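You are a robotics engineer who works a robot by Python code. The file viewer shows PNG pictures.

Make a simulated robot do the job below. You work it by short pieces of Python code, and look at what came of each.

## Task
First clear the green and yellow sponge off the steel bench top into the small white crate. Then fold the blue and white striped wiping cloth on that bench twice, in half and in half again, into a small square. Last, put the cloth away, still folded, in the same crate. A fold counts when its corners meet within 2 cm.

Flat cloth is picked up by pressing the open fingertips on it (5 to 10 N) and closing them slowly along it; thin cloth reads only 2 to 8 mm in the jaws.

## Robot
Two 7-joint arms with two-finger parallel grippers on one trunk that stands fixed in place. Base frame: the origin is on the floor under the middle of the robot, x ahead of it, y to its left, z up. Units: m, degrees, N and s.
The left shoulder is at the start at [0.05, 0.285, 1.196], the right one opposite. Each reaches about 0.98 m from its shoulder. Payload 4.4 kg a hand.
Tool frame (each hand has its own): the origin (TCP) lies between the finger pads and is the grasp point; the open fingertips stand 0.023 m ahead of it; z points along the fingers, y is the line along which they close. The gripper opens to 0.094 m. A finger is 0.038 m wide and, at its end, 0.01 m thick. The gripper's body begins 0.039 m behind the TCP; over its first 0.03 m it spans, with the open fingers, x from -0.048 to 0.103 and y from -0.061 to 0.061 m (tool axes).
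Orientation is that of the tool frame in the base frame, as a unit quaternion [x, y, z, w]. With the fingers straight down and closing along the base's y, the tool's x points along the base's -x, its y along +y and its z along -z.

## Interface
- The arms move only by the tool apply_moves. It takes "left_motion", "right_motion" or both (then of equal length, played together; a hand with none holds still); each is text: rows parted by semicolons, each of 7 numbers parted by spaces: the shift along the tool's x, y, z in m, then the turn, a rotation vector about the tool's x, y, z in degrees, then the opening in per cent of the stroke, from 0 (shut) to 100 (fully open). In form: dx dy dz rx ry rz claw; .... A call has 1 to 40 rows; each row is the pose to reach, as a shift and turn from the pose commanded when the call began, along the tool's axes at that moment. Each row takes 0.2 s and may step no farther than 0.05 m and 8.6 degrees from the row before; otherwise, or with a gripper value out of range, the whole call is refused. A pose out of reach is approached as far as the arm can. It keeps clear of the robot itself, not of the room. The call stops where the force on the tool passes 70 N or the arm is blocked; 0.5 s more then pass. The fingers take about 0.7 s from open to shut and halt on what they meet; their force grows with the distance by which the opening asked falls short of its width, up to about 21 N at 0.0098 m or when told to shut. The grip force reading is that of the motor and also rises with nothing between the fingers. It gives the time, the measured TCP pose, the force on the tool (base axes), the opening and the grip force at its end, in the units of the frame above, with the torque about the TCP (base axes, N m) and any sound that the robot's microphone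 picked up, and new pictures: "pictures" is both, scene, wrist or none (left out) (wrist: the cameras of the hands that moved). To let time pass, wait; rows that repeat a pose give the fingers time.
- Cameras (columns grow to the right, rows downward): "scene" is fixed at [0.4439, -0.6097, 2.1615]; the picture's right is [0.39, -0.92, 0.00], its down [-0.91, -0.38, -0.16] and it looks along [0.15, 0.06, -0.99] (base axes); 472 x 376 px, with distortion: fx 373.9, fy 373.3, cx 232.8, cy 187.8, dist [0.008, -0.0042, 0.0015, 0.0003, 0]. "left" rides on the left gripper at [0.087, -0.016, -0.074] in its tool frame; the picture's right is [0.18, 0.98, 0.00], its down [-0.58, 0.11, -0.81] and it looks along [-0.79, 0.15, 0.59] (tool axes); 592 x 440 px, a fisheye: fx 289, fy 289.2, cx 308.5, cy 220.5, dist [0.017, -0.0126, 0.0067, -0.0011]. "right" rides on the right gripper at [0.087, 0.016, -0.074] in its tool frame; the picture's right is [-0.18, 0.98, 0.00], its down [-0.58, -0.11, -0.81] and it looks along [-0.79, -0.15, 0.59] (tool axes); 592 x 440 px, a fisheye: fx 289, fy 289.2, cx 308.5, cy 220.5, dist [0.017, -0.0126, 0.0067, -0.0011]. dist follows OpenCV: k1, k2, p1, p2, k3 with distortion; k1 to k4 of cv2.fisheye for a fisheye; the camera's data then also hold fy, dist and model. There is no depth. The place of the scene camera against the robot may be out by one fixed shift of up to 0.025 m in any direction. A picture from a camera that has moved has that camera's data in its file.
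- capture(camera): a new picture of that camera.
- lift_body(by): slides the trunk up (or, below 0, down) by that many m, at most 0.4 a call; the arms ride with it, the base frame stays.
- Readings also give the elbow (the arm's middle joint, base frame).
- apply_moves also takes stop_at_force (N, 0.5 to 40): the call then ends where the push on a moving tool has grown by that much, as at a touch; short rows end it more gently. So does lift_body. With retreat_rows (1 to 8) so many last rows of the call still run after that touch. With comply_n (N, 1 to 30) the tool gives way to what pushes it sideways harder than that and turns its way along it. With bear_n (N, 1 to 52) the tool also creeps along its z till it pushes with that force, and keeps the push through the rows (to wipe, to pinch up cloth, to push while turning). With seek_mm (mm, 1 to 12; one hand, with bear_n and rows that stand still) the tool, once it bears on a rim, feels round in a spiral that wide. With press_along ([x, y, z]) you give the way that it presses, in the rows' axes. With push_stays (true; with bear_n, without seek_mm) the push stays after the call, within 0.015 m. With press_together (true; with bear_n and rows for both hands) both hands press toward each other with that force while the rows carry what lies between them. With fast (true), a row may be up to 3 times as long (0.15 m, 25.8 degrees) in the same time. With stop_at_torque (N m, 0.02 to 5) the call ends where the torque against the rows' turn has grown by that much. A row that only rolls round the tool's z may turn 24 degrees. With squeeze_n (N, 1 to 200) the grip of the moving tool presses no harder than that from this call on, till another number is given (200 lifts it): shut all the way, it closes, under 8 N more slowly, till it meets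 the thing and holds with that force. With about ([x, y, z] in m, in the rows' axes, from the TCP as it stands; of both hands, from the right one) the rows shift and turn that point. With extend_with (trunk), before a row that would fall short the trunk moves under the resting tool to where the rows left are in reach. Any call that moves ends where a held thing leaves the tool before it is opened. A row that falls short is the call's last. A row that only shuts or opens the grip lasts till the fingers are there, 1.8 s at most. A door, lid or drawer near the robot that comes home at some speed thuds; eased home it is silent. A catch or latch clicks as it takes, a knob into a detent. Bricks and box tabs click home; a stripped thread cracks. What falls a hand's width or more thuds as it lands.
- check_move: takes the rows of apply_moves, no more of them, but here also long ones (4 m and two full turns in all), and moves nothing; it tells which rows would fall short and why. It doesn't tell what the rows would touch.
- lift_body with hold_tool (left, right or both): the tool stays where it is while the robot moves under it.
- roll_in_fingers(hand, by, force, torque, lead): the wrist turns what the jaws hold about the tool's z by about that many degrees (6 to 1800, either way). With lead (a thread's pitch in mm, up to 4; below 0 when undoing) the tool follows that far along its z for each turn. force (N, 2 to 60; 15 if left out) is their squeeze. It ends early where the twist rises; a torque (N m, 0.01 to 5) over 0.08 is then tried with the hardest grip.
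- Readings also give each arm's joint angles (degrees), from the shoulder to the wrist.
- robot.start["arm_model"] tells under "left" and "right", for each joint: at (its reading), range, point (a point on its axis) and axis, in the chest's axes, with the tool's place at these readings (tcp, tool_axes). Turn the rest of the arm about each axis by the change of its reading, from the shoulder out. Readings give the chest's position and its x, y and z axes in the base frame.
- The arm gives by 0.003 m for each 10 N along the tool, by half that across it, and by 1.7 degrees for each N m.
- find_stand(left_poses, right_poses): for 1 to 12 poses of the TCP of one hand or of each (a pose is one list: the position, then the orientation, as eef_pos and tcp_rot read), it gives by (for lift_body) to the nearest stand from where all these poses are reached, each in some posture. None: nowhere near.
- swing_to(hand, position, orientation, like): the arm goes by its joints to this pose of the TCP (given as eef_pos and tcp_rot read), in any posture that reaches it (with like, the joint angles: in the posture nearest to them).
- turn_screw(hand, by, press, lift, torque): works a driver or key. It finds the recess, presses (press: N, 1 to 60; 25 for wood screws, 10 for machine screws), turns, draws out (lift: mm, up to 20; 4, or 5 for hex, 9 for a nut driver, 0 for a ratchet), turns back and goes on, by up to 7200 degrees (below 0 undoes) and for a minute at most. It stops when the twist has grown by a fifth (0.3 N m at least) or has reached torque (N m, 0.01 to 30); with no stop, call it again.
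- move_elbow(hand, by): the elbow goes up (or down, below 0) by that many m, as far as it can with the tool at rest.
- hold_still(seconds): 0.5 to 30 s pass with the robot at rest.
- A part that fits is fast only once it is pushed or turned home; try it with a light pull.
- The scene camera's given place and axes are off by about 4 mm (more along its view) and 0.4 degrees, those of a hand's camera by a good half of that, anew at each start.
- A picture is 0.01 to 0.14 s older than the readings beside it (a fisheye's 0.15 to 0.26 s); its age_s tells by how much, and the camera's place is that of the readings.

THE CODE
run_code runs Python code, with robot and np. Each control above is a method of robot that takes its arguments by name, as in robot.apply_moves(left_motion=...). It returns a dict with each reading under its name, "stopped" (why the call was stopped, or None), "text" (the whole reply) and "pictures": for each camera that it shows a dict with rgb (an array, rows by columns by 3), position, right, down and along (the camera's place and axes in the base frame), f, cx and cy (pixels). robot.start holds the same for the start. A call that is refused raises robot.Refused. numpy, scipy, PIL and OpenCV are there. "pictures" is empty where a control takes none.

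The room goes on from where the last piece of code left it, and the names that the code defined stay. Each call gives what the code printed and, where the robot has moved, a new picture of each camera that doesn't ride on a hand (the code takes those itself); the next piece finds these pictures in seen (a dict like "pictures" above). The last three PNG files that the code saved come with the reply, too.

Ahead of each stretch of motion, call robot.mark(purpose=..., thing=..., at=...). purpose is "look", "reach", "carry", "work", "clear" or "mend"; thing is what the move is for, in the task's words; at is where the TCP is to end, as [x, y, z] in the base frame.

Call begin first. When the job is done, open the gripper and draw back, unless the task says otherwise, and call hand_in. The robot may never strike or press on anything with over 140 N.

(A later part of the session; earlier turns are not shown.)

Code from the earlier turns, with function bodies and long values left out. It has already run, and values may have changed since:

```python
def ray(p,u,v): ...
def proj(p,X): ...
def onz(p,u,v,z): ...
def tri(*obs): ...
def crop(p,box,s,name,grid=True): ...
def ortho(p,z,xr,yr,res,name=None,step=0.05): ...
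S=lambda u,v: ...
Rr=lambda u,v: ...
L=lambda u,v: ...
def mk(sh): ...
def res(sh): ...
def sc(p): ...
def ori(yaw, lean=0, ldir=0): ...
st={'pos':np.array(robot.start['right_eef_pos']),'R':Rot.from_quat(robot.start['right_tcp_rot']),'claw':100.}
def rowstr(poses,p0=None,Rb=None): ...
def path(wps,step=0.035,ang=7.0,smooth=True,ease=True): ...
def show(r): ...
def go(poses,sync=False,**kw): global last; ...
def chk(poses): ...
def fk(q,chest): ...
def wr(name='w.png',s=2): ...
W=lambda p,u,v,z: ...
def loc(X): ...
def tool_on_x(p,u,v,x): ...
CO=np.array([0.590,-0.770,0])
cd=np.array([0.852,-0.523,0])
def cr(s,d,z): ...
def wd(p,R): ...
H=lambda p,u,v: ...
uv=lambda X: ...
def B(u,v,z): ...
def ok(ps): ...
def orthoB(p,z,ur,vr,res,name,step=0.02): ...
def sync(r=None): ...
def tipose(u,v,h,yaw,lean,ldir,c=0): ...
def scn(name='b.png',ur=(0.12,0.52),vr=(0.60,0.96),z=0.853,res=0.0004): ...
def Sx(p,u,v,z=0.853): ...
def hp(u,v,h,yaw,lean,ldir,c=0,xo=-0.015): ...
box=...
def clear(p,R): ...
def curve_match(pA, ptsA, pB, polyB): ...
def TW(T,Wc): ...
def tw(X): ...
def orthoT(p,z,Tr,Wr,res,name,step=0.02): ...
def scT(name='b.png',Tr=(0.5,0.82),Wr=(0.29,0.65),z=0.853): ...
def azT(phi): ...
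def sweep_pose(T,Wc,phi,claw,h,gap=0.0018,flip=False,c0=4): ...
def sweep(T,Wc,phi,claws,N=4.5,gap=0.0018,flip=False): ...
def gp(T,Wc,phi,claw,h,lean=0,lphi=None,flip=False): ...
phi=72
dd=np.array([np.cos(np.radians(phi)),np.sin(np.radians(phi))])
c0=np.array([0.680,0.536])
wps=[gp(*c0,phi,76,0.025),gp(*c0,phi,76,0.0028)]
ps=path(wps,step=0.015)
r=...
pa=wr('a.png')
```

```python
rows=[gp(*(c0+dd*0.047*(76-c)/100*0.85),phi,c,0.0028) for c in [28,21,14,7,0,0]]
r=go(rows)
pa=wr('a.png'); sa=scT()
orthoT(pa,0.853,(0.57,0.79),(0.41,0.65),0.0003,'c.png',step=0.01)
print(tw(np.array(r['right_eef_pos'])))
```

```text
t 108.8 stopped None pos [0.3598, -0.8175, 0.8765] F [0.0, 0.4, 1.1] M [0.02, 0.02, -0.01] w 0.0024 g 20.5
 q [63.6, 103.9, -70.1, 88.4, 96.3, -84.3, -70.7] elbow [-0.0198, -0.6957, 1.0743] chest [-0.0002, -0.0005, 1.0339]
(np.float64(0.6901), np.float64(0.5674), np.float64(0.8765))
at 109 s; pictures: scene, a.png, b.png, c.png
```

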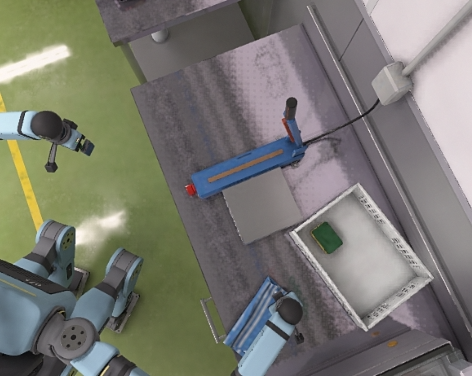

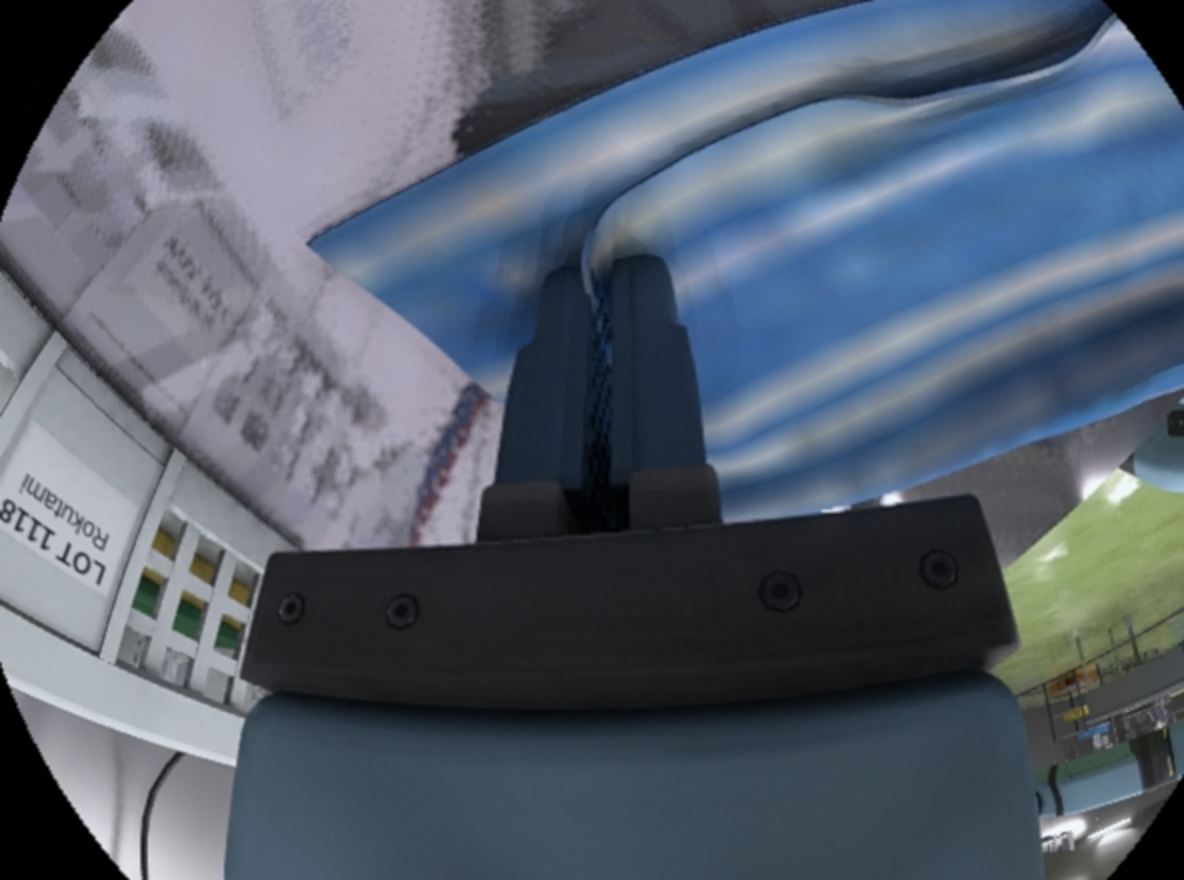

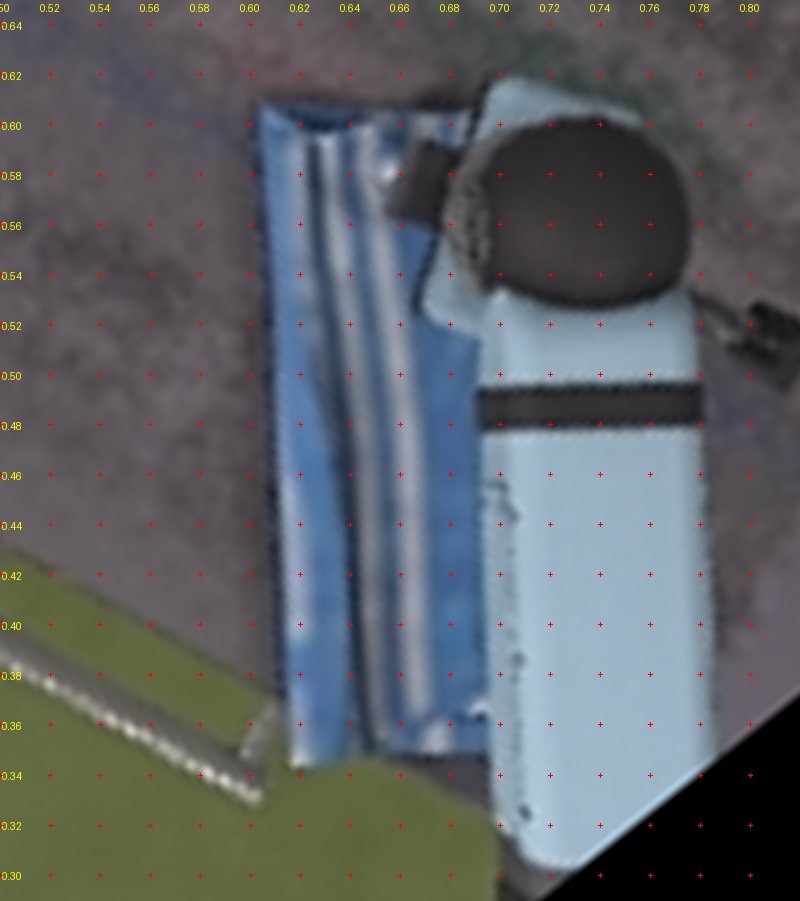

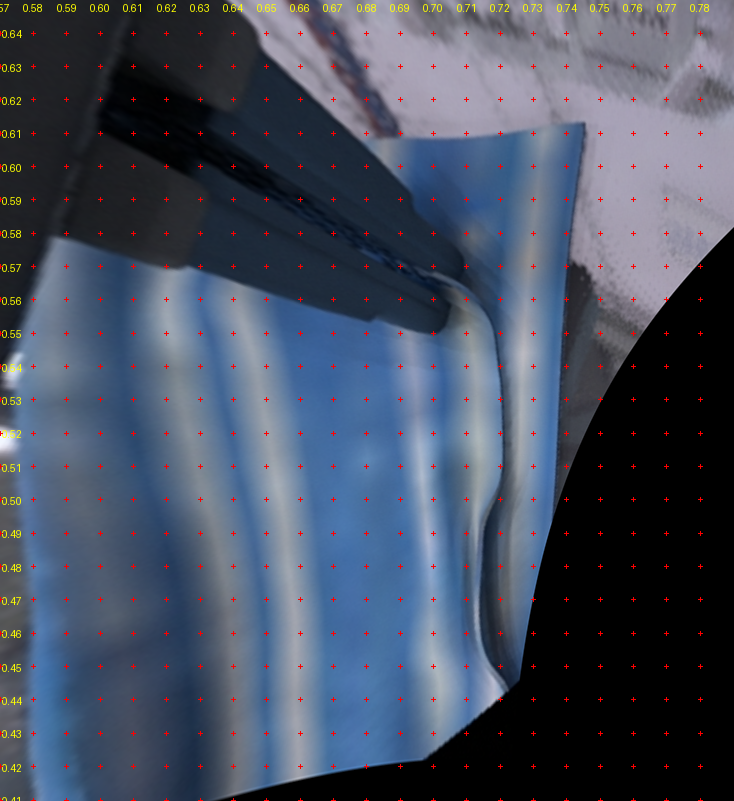

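```python
robot.mark(purpose='work',thing='far corner of the wiping cloth',at=list(gp(0.715,0.565,66,0,0.010,28,55)[0]))
wps=[gp(0.682,0.561,72,0,0.03,6,55),gp(0.678,0.556,70,0,0.052,13,55),gp(0.698,0.560,68,0,0.034,22,55),gp(0.715,0.564,66,0,0.011,28,55)]
print(clear(*wps[-1][:2]))
ps=path(wps,step=0.010,ang=4)
if ok(ps):
    r=go(ps); print(uv(r['right_elbow']))
pa=wr('a.png'); sa=scT()
orthoT(pa,0.853,(0.57,0.79),(0.41,0.65),0.0003,'c.png',step=0.01)
```

```text
((0.446, 0.9322, 0.8794), np.float64(0.8557))
t 111.9 stopped None pos [0.3578, -0.8503, 0.8815] F [0.3, -0.5, 0.4] M [0.01, -0.03, 0.0] w 0.0024 g 21.0
 q [61.2, 91.3, -63.4, 63.5, 103.0, -113.9, -75.8] elbow [0.0624, -0.7052, 1.0373] chest [-0.0001, -0.0006, 1.0339]
(0.4545, 0.5428, 1.0373)
at 112 s; pictures: scene, a.png, b.png, c.png
```

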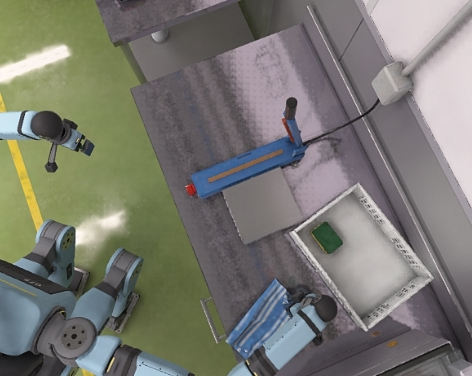

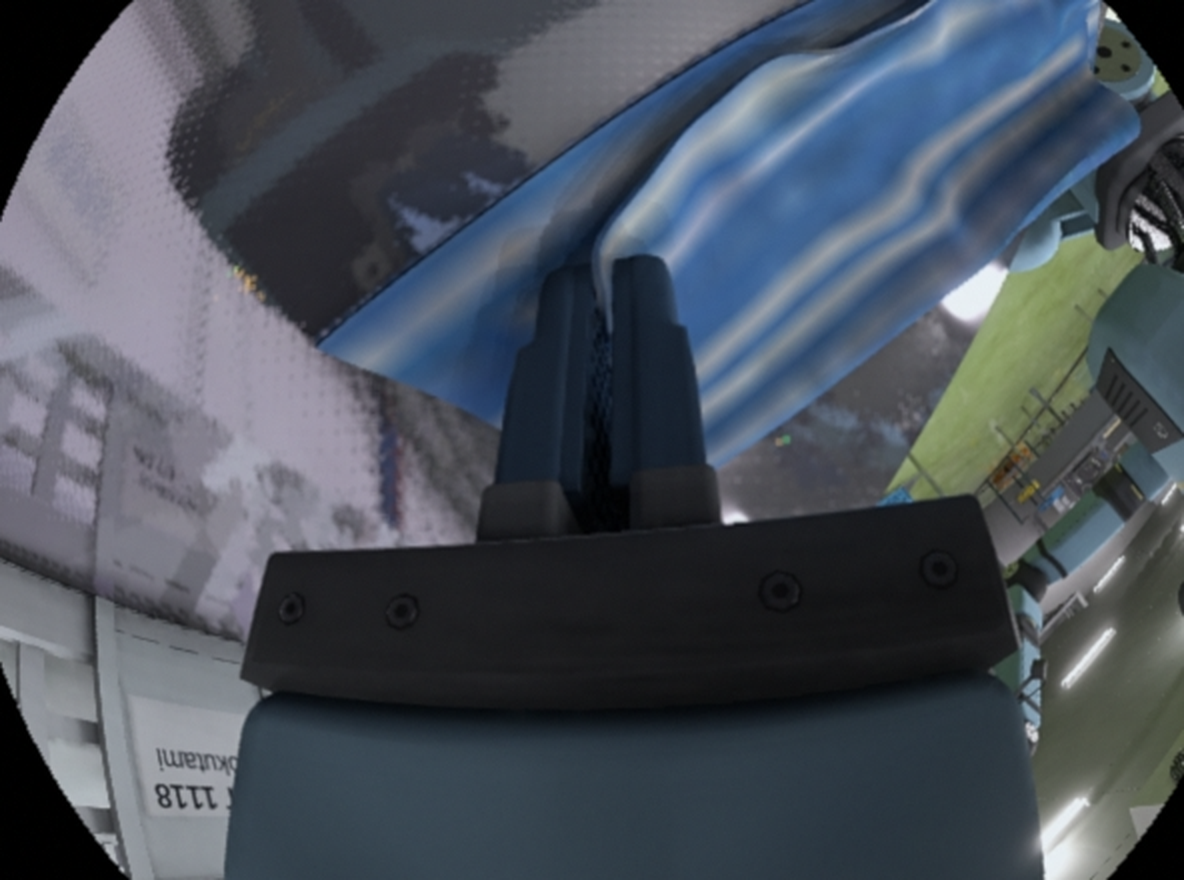

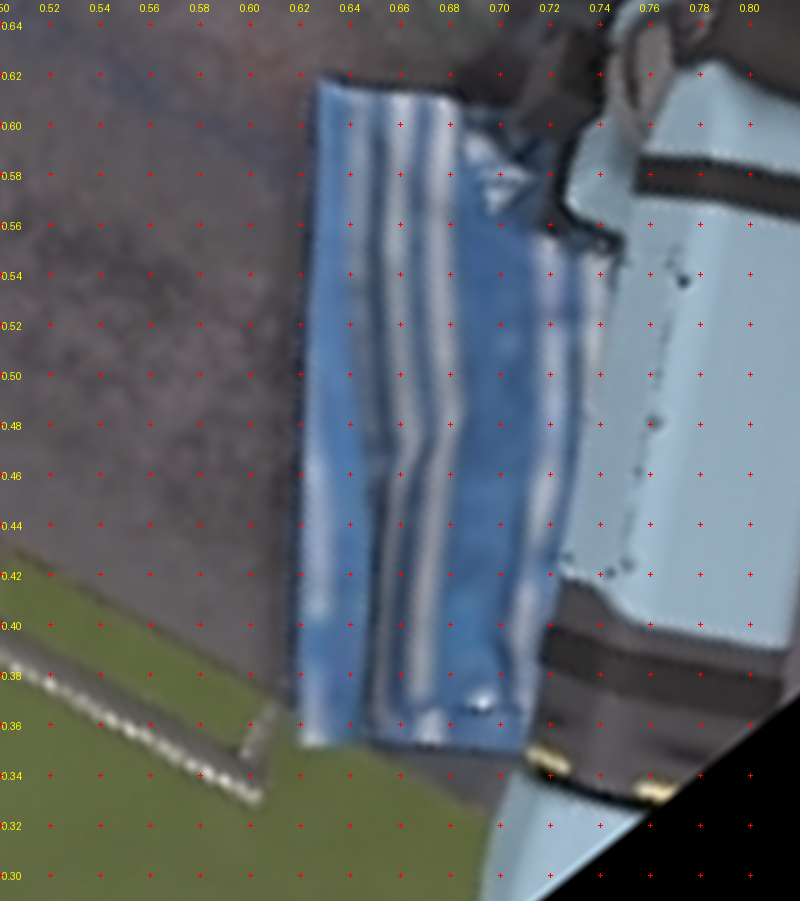

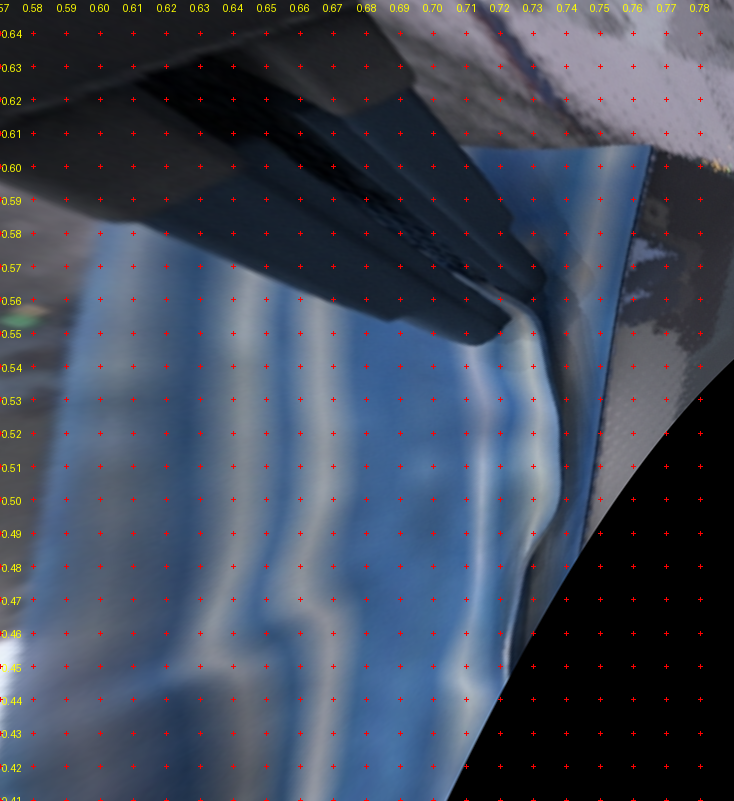

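```python
robot.mark(purpose='mend',thing='far corner of the wiping cloth',at=list(gp(0.735,0.563,64,0,0.012,25,50)[0]))
wps=[gp(0.695,0.560,66,0,0.040,22,50),gp(0.665,0.554,64,0,0.072,16,45),gp(0.648,0.550,62,0,0.092,14,40)]
ps=path(wps,step=0.012,ang=4)
if ok(ps):
    r=go(ps); print(uv(r['right_elbow']))
pa=wr('a.png'); sa=scT()
orthoT(pa,0.853,(0.57,0.79),(0.41,0.65),0.0003,'c.png',step=0.01)
```

```text
t 114.6 stopped None pos [0.3584, -0.7775, 0.9653] F [-0.5, 0.4, -0.4] M [0.01, 0.02, 0.01] w 0.0024 g 20.6
 q [66.8, 101.3, -59.7, 86.0, 105.4, -106.0, -57.8] elbow [-0.0064, -0.6998, 1.0669] chest [-0.0003, -0.0002, 1.0321]
(0.4994, 0.4903, 1.0669)
at 115 s; pictures: scene, a.png, b.png, c.png
```

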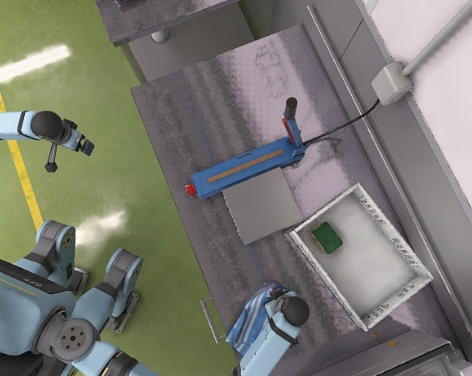

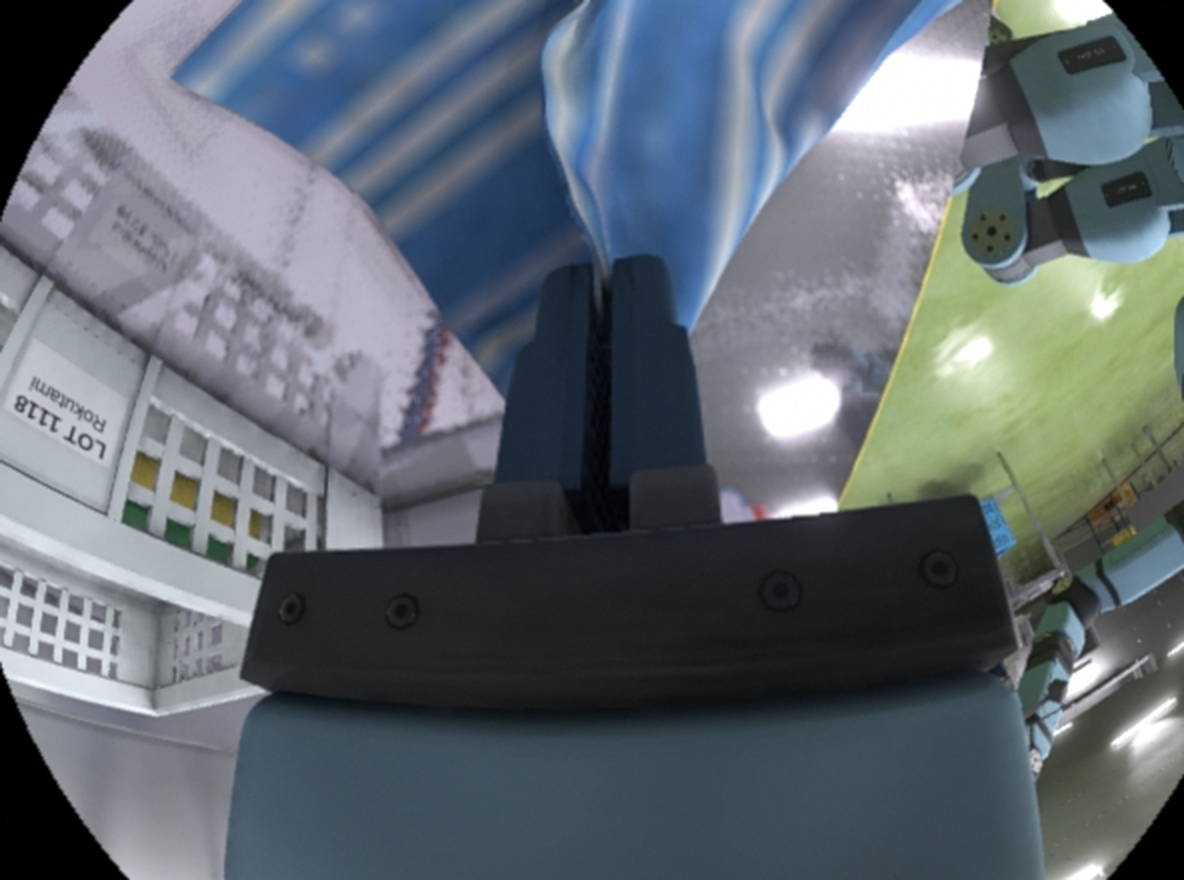

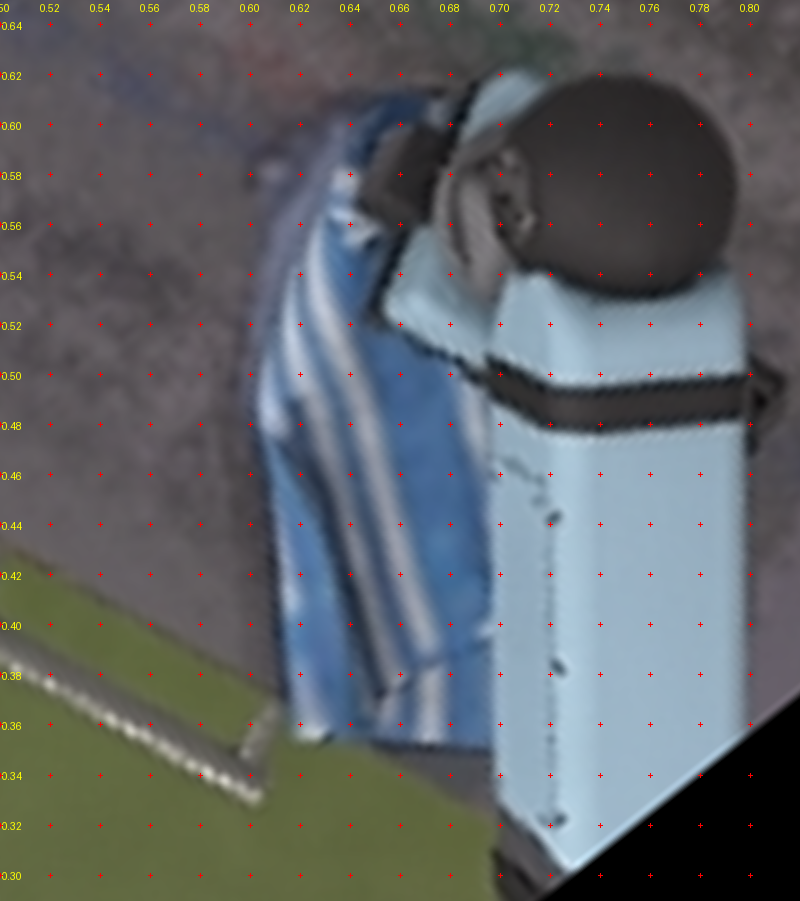

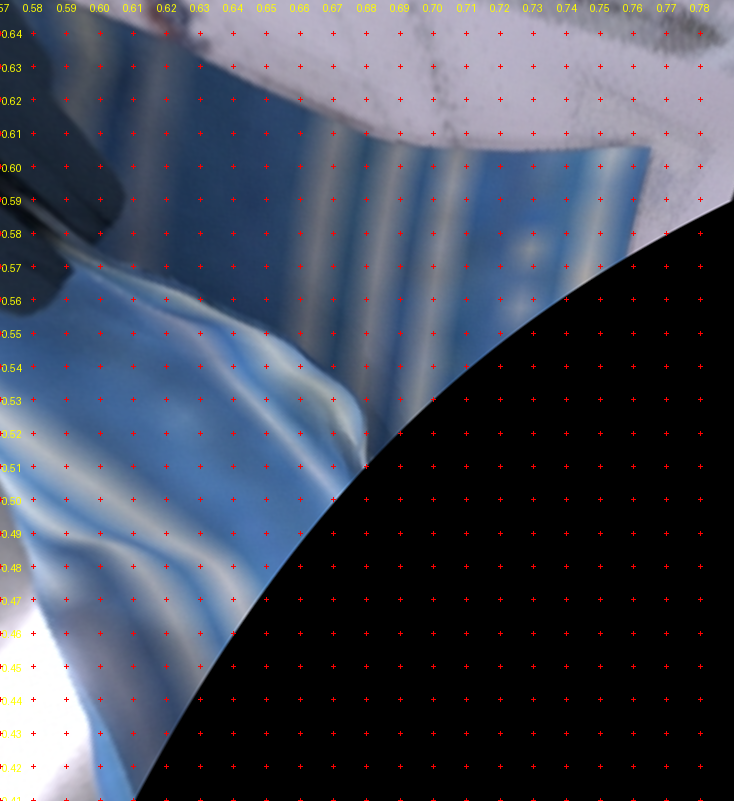

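```python
wps=[gp(0.678,0.551,62,0,0.068,18,42),gp(0.708,0.555,62,0,0.040,22,45),gp(0.732,0.560,60,0,0.012,25,45)]
print(clear(*wps[-1][:2]),uv(wps[-1][0]-0.162*wps[-1][1].apply([0,0,1])))
ps=path(wps,step=0.012,ang=4)
if ok(ps):
    r=go(ps); print(uv(r['right_elbow']))
pa=wr('a.png'); sa=scT()
orthoT(pa,0.853,(0.57,0.79),(0.41,0.65),0.0003,'c.png',step=0.01)
```

```text
((0.4725, 0.9243, 0.883), np.float64(0.8568)) (0.385, 0.9223, 1.0307)
t 117.5 stopped None pos [0.3477, -0.8654, 0.8837] F [-0.6, 0.8, 0.0] M [-0.03, -0.02, 0.03] w 0.0024 g 20.9
 q [61.3, 93.7, -64.4, 63.1, 105.9, -109.2, -72.7] elbow [0.0468, -0.707, 1.0442] chest [-0.0002, -0.0002, 1.032]
(0.4668, 0.533, 1.0442)
at 118 s; pictures: scene, a.png, b.png, c.png
```

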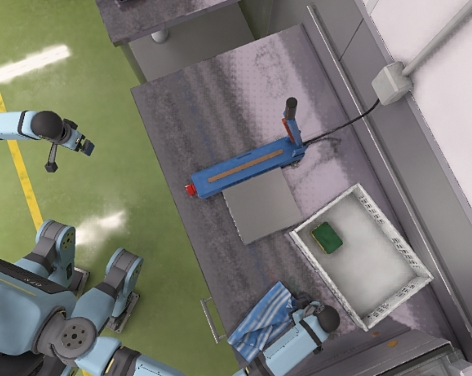

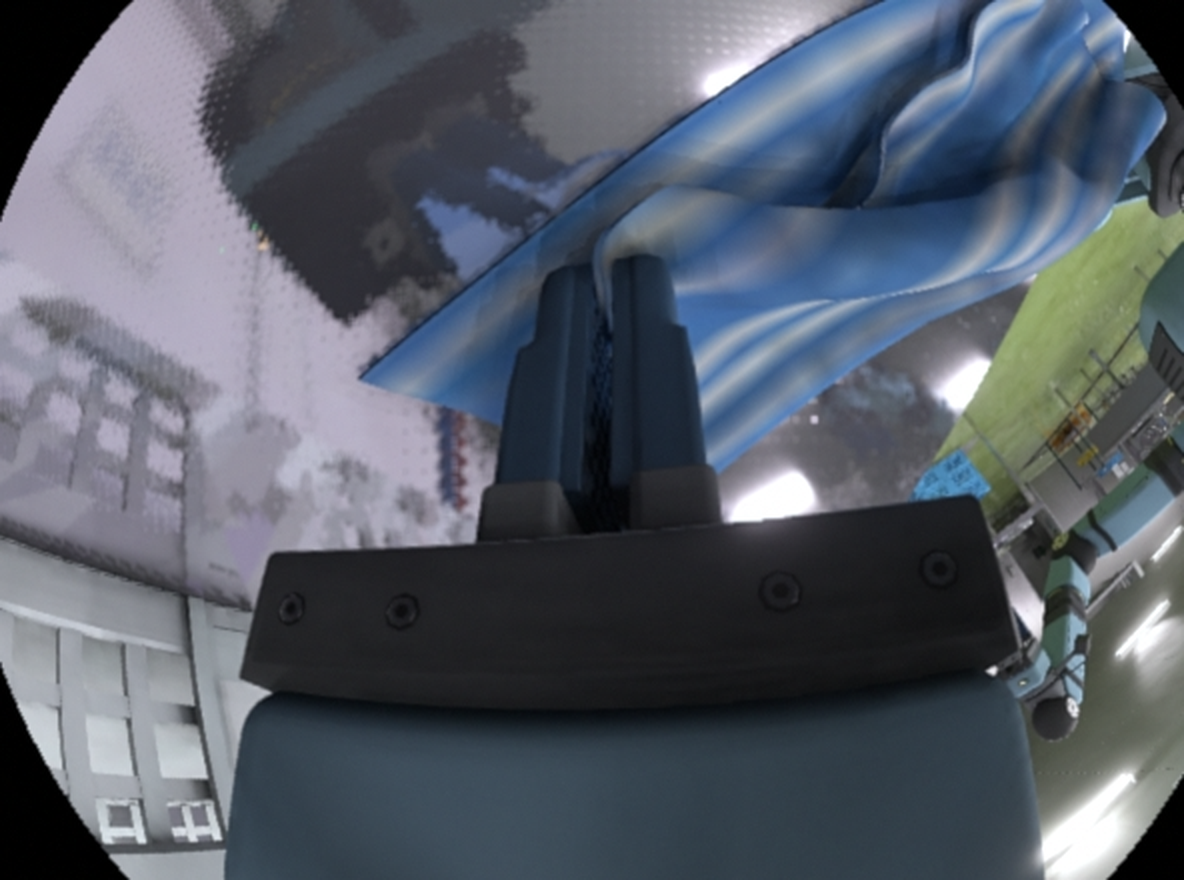

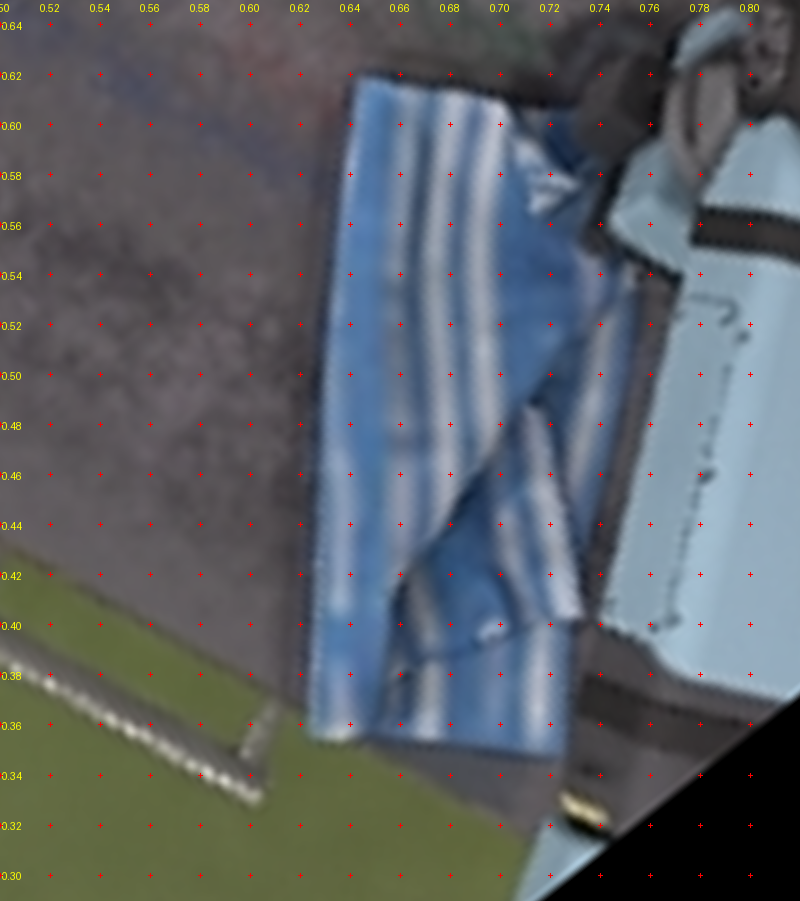

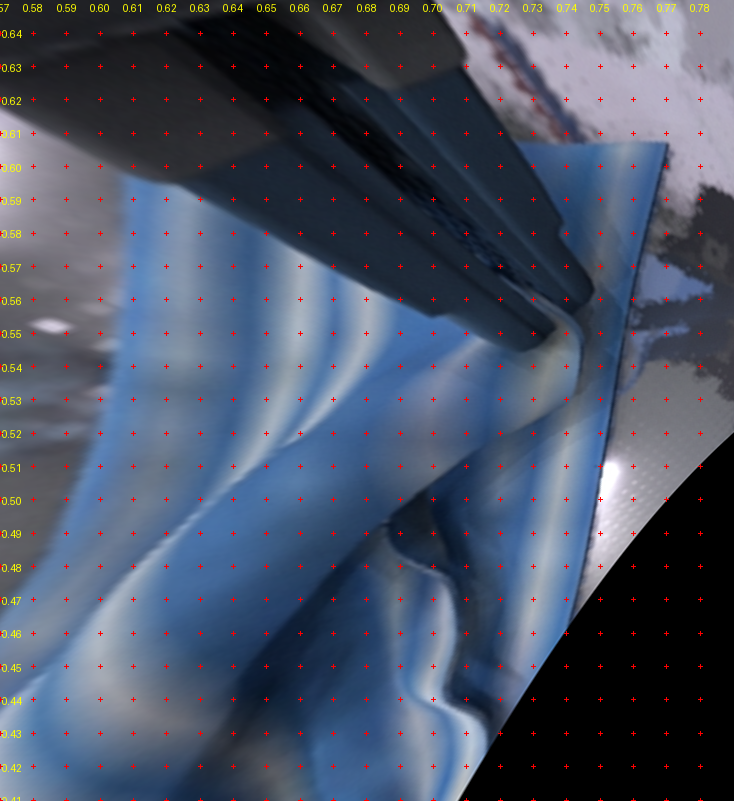

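```python
robot.mark(purpose='clear',thing='far corner of the wiping cloth',at=list(gp(0.74,0.57,60,25,0.07,6,45)[0]))
p0=st['pos'].copy(); Ra=st['R']
r=go([(p0,Ra,12),(p0,Ra,24),(p0,Ra,24)])
wps=[gp(0.748,0.582,60,24,0.010,16,45),gp(0.762,0.600,60,24,0.014,9,45),gp(0.764,0.598,60,24,0.045,6,45),gp(0.745,0.56,60,15,0.085,3,45)]
for w in wps:
    X=w[0]+w[1].apply(box[:8]); print(round(((X-CO)@cd).max(),3),end=' ')
ps=path(wps,step=0.014,ang=5)
if ok(ps):
    r=go(ps); print(uv(r['right_elbow']))
pa=wr('a.png'); sa=scT()
orthoT(pa,0.853,(0.59,0.81),(0.39,0.65),0.0003,'c.png',step=0.01)
```

```text
t 119.0 stopped None pos [0.3473, -0.8655, 0.8836] F [-0.7, -0.3, 0.7] M [-0.01, 0.04, 0.04] w 0.0228 g 0.0
 q [61.2, 93.8, -64.4, 63.2, 105.9, -109.1, -72.7] elbow [0.0465, -0.702, 1.0436] chest [-0.0003, -0.0002, 1.032]
-0.05 -0.037 -0.042 -0.088 t 122.0 stopped None pos [0.3396, -0.8698, 0.9581] F [-0.1, 0.0, -0.2] M [0.05, 0.02, -0.01] w 0.0138 g 0.0
 q [69.0, 102.1, -63.0, 77.2, 94.5, -99.3, -67.9] elbow [-0.0127, -0.6986, 1.0682] chest [-0.0002, -0.0012, 1.0349]
(0.503, 0.485, 1.0682)
at 122 s; pictures: scene, a.png, b.png, c.png
```

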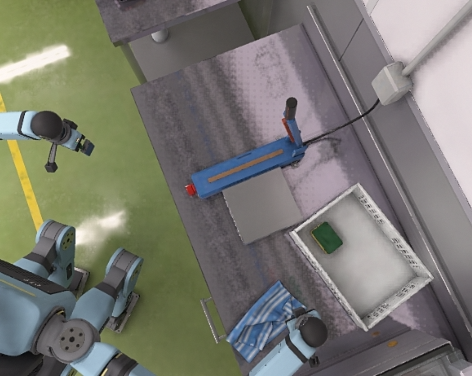

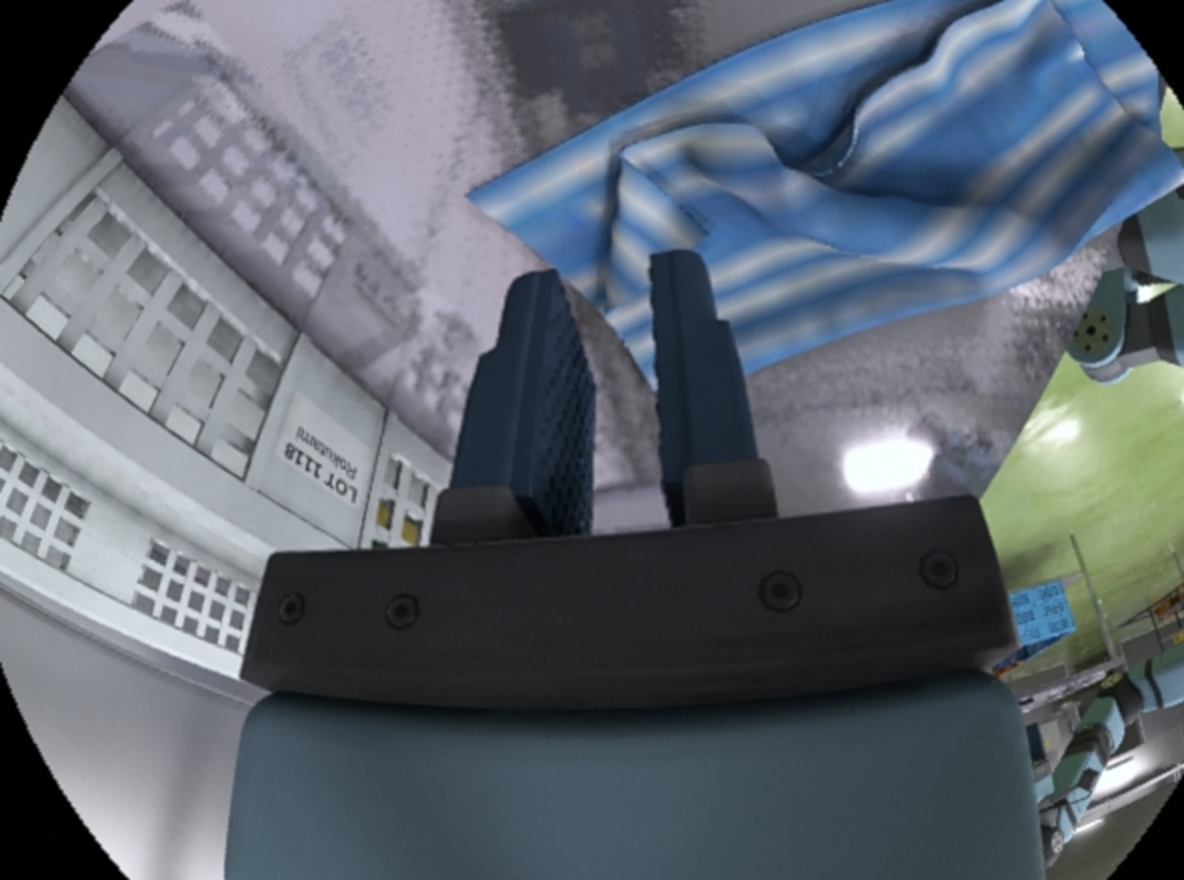

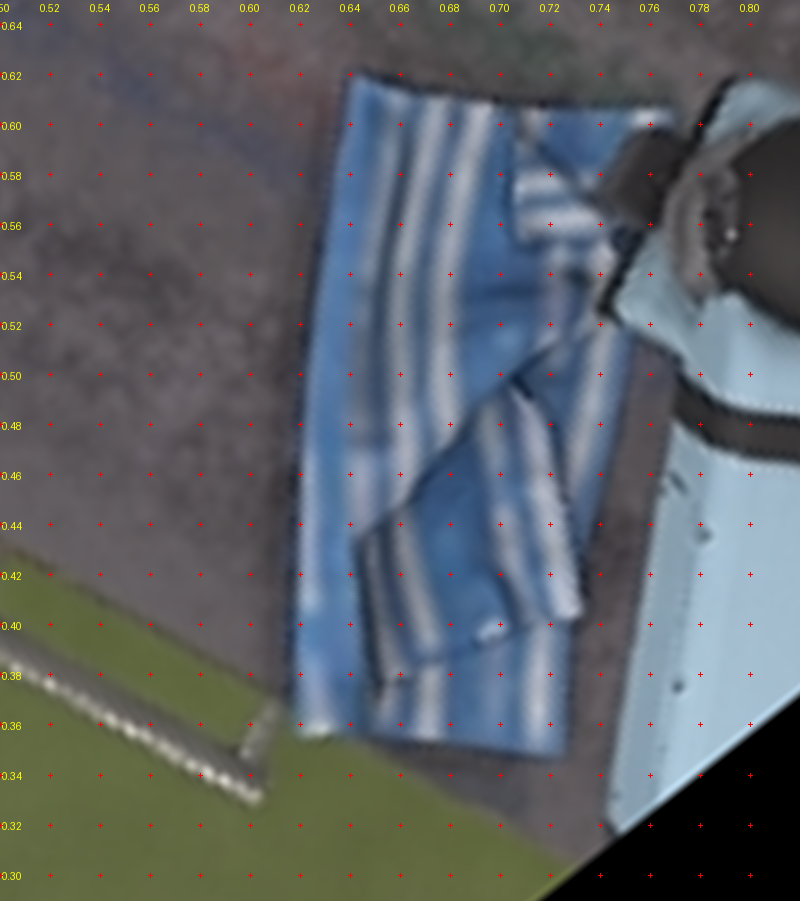

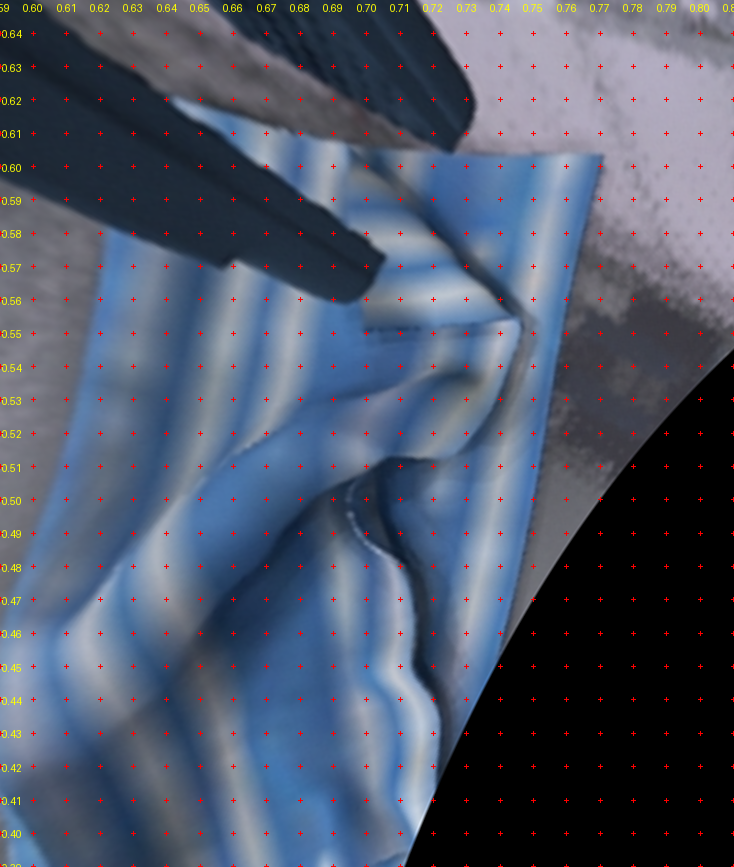

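```python
A_=(0.680,0.545,35)
robot.mark(purpose='mend',thing='far corner of the wiping cloth',at=list(sweep_pose(*A_,4,0.002)[0]))
wps=[sweep_pose(0.70,0.55,45,4,0.06),sweep_pose(*A_,4,0.03),sweep_pose(*A_,4,0.004)]
ps=path(wps,step=0.02,ang=8)
if ok(ps):
    r=go(ps)
    r=go([(st['pos'],st['R'],4)]*4,bear_n=4.5,sync=True)
    pb=wr('b.png')
    r=sweep(*A_,[4,12,21,30,39,48,57,66,75,84,92,100,100],gap=0.0013)
pa=wr('a.png')
orthoT(pa,0.853,(0.59,0.81),(0.39,0.65),0.0003,'c.png',step=0.01)
```

```text
t 124.1 stopped None pos [0.342, -0.8006, 0.8777] F [0.6, 0.3, 0.0] M [0.0, 0.0, -0.01] w 0.0058 g 0.0
 q [65.5, 107.7, -72.9, 95.4, 93.0, -80.9, -30.2] elbow [-0.0471, -0.6913, 1.087] chest [-0.0002, -0.0012, 1.0348]
t 125.6 stopped None pos [0.343, -0.8011, 0.8758] F [0.0, -1.3, 4.6] M [0.03, 0.02, 0.01] w 0.0033 g 0.1
 q [65.3, 107.6, -73.2, 95.3, 93.1, -80.3, -30.2] elbow [-0.043, -0.6917, 1.0869] chest [-0.0004, -0.0008, 1.0349]
 synced; err 0.0035

t 128.5 stopped None pos [0.358, -0.8441, 0.8767] F [-0.9, 0.9, 4.2] M [0.23, 0.11, 0.01] w 0.0939 g 0.0
 q [64.9, 102.9, -71.6, 83.9, 95.6, -83.9, -37.8] elbow [-0.0134, -0.6974, 1.0738] chest [-0.0004, -0.0008, 1.0349]
 synced; err 0.0008
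at 128 s; pictures: scene, b.png, a.png, c.png
```

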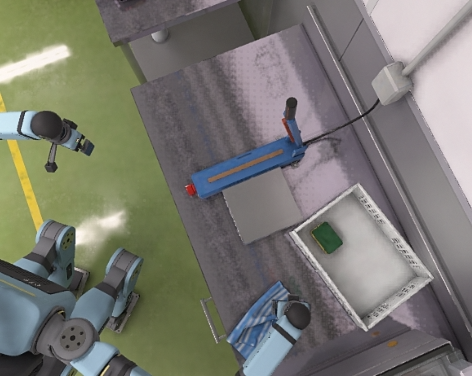

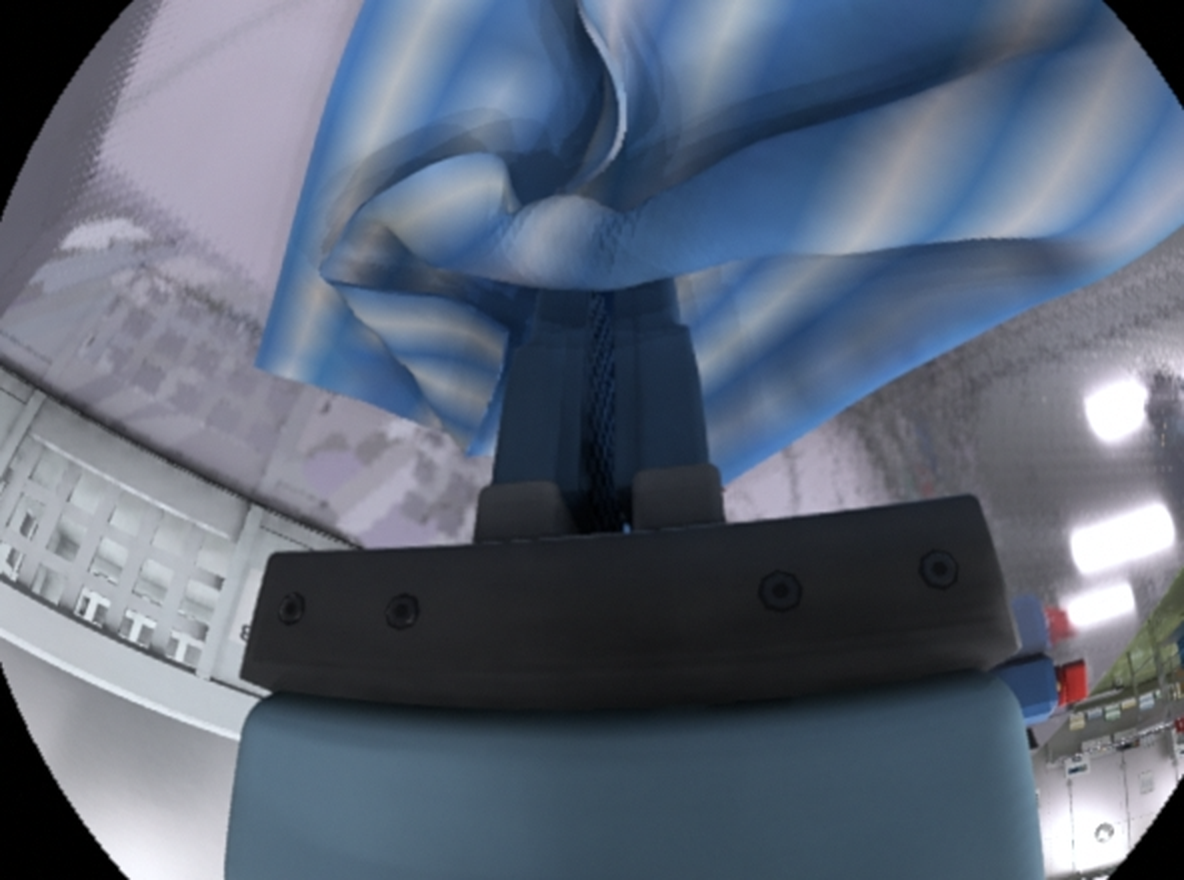

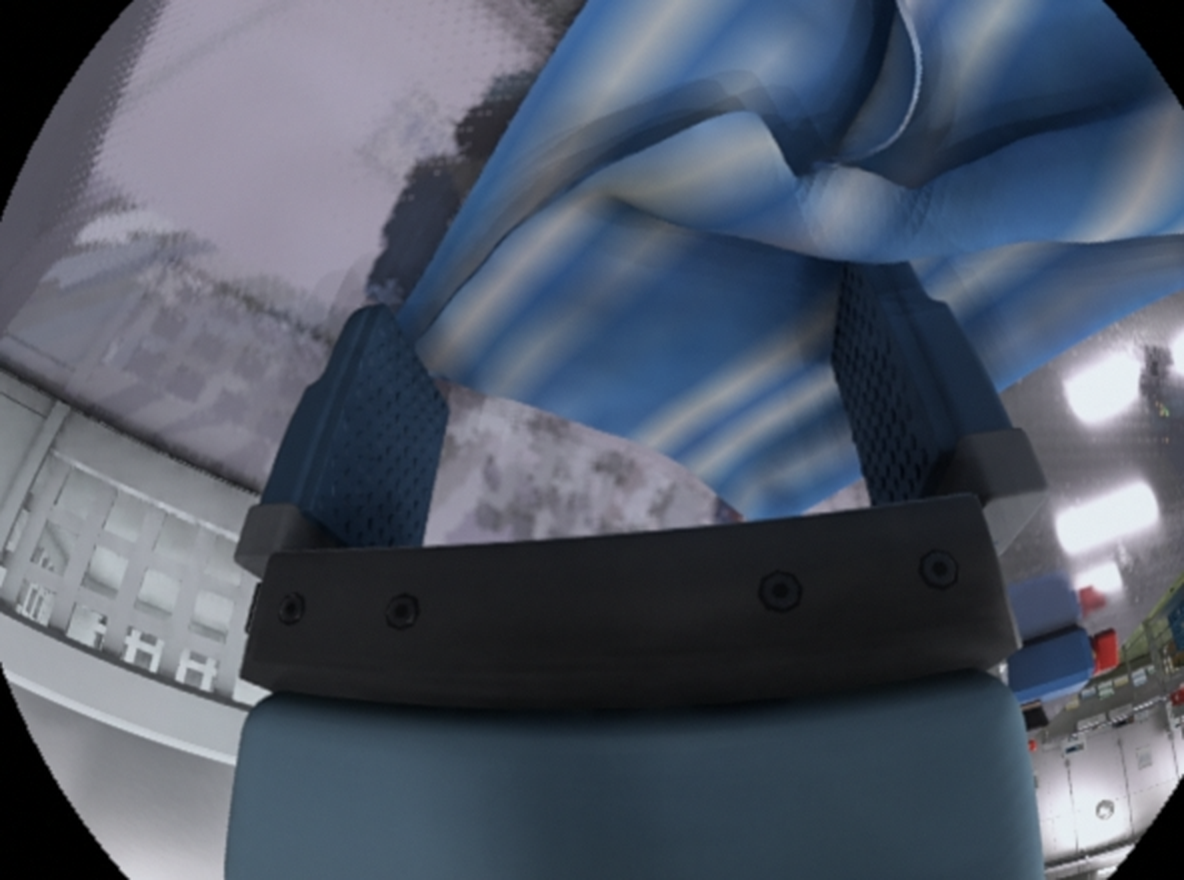

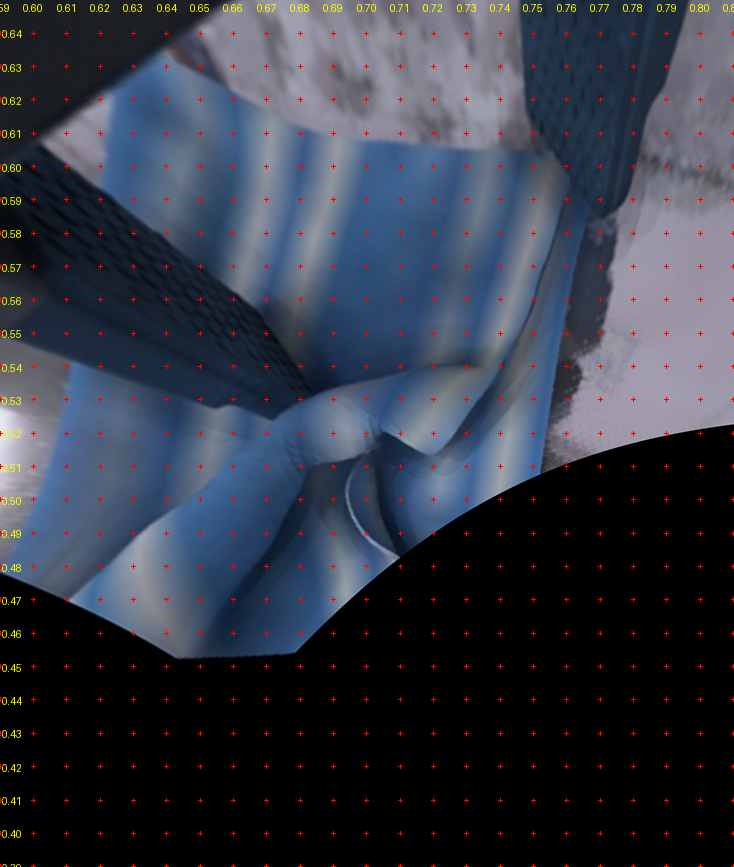

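```python
A_=(0.708,0.562,-80)
robot.mark(purpose='mend',thing='ruck in the wiping cloth',at=list(sweep_pose(*A_,4,0.002,flip=True)[0]))
p0=st['pos'].copy()
wps=[(p0+[0,0,0.03],st['R'],100),gp(0.714,0.568,70,45,0.058),sweep_pose(*A_,4,0.04,flip=True),sweep_pose(*A_,4,0.004,flip=True)]
ps=path(wps,step=0.02,ang=8); print(len(ps))
if ok(ps):
    r=go(ps,sync=True)
    r=go([(st['pos'],st['R'],4)]*4,bear_n=4.5,sync=True)
    pb=wr('b.png')
    r=sweep(*A_,[4,12,21,30,39,48,57,66,75,84,92,100,100],gap=0.0013,flip=True)
pa=wr('a.png')
sa=scT('c.png')
```

```text
13
t 131.5 stopped None pos [0.352, -0.8359, 0.8759] F [-0.2, 1.0, 1.3] M [-0.03, -0.04, 0.01] w 0.004 g 0.2
 q [64.0, 102.5, -70.3, 84.7, 94.8, -88.6, -101.5] elbow [-0.0086, -0.6966, 1.0704] chest [0.0007, -0.0001, 1.0344]
 synced; err 0.0033

t 132.5 stopped None pos [0.352, -0.8358, 0.8757] F [0.7, -0.7, 3.3] M [0.02, -0.06, -0.02] w 0.004 g 0.1
 q [63.9, 102.5, -70.4, 84.7, 94.9, -88.4, -101.5] elbow [-0.0086, -0.6966, 1.0704] chest [0.0006, 0.0001, 1.0343]
 synced; err 0.0002

t 135.3 stopped None pos [0.3052, -0.8295, 0.8768] F [1.2, -0.6, 3.5] M [-0.04, -0.16, 0.0] w 0.0938 g 0.4
 q [64.1, 110.1, -74.0, 90.9, 98.4, -82.5, -103.3] elbow [-0.0629, -0.6866, 1.0929] chest [0.0007, 0.0001, 1.0343]
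 synced; err 0.0019
at 135 s; pictures: scene, b.png, a.png, c.png
```

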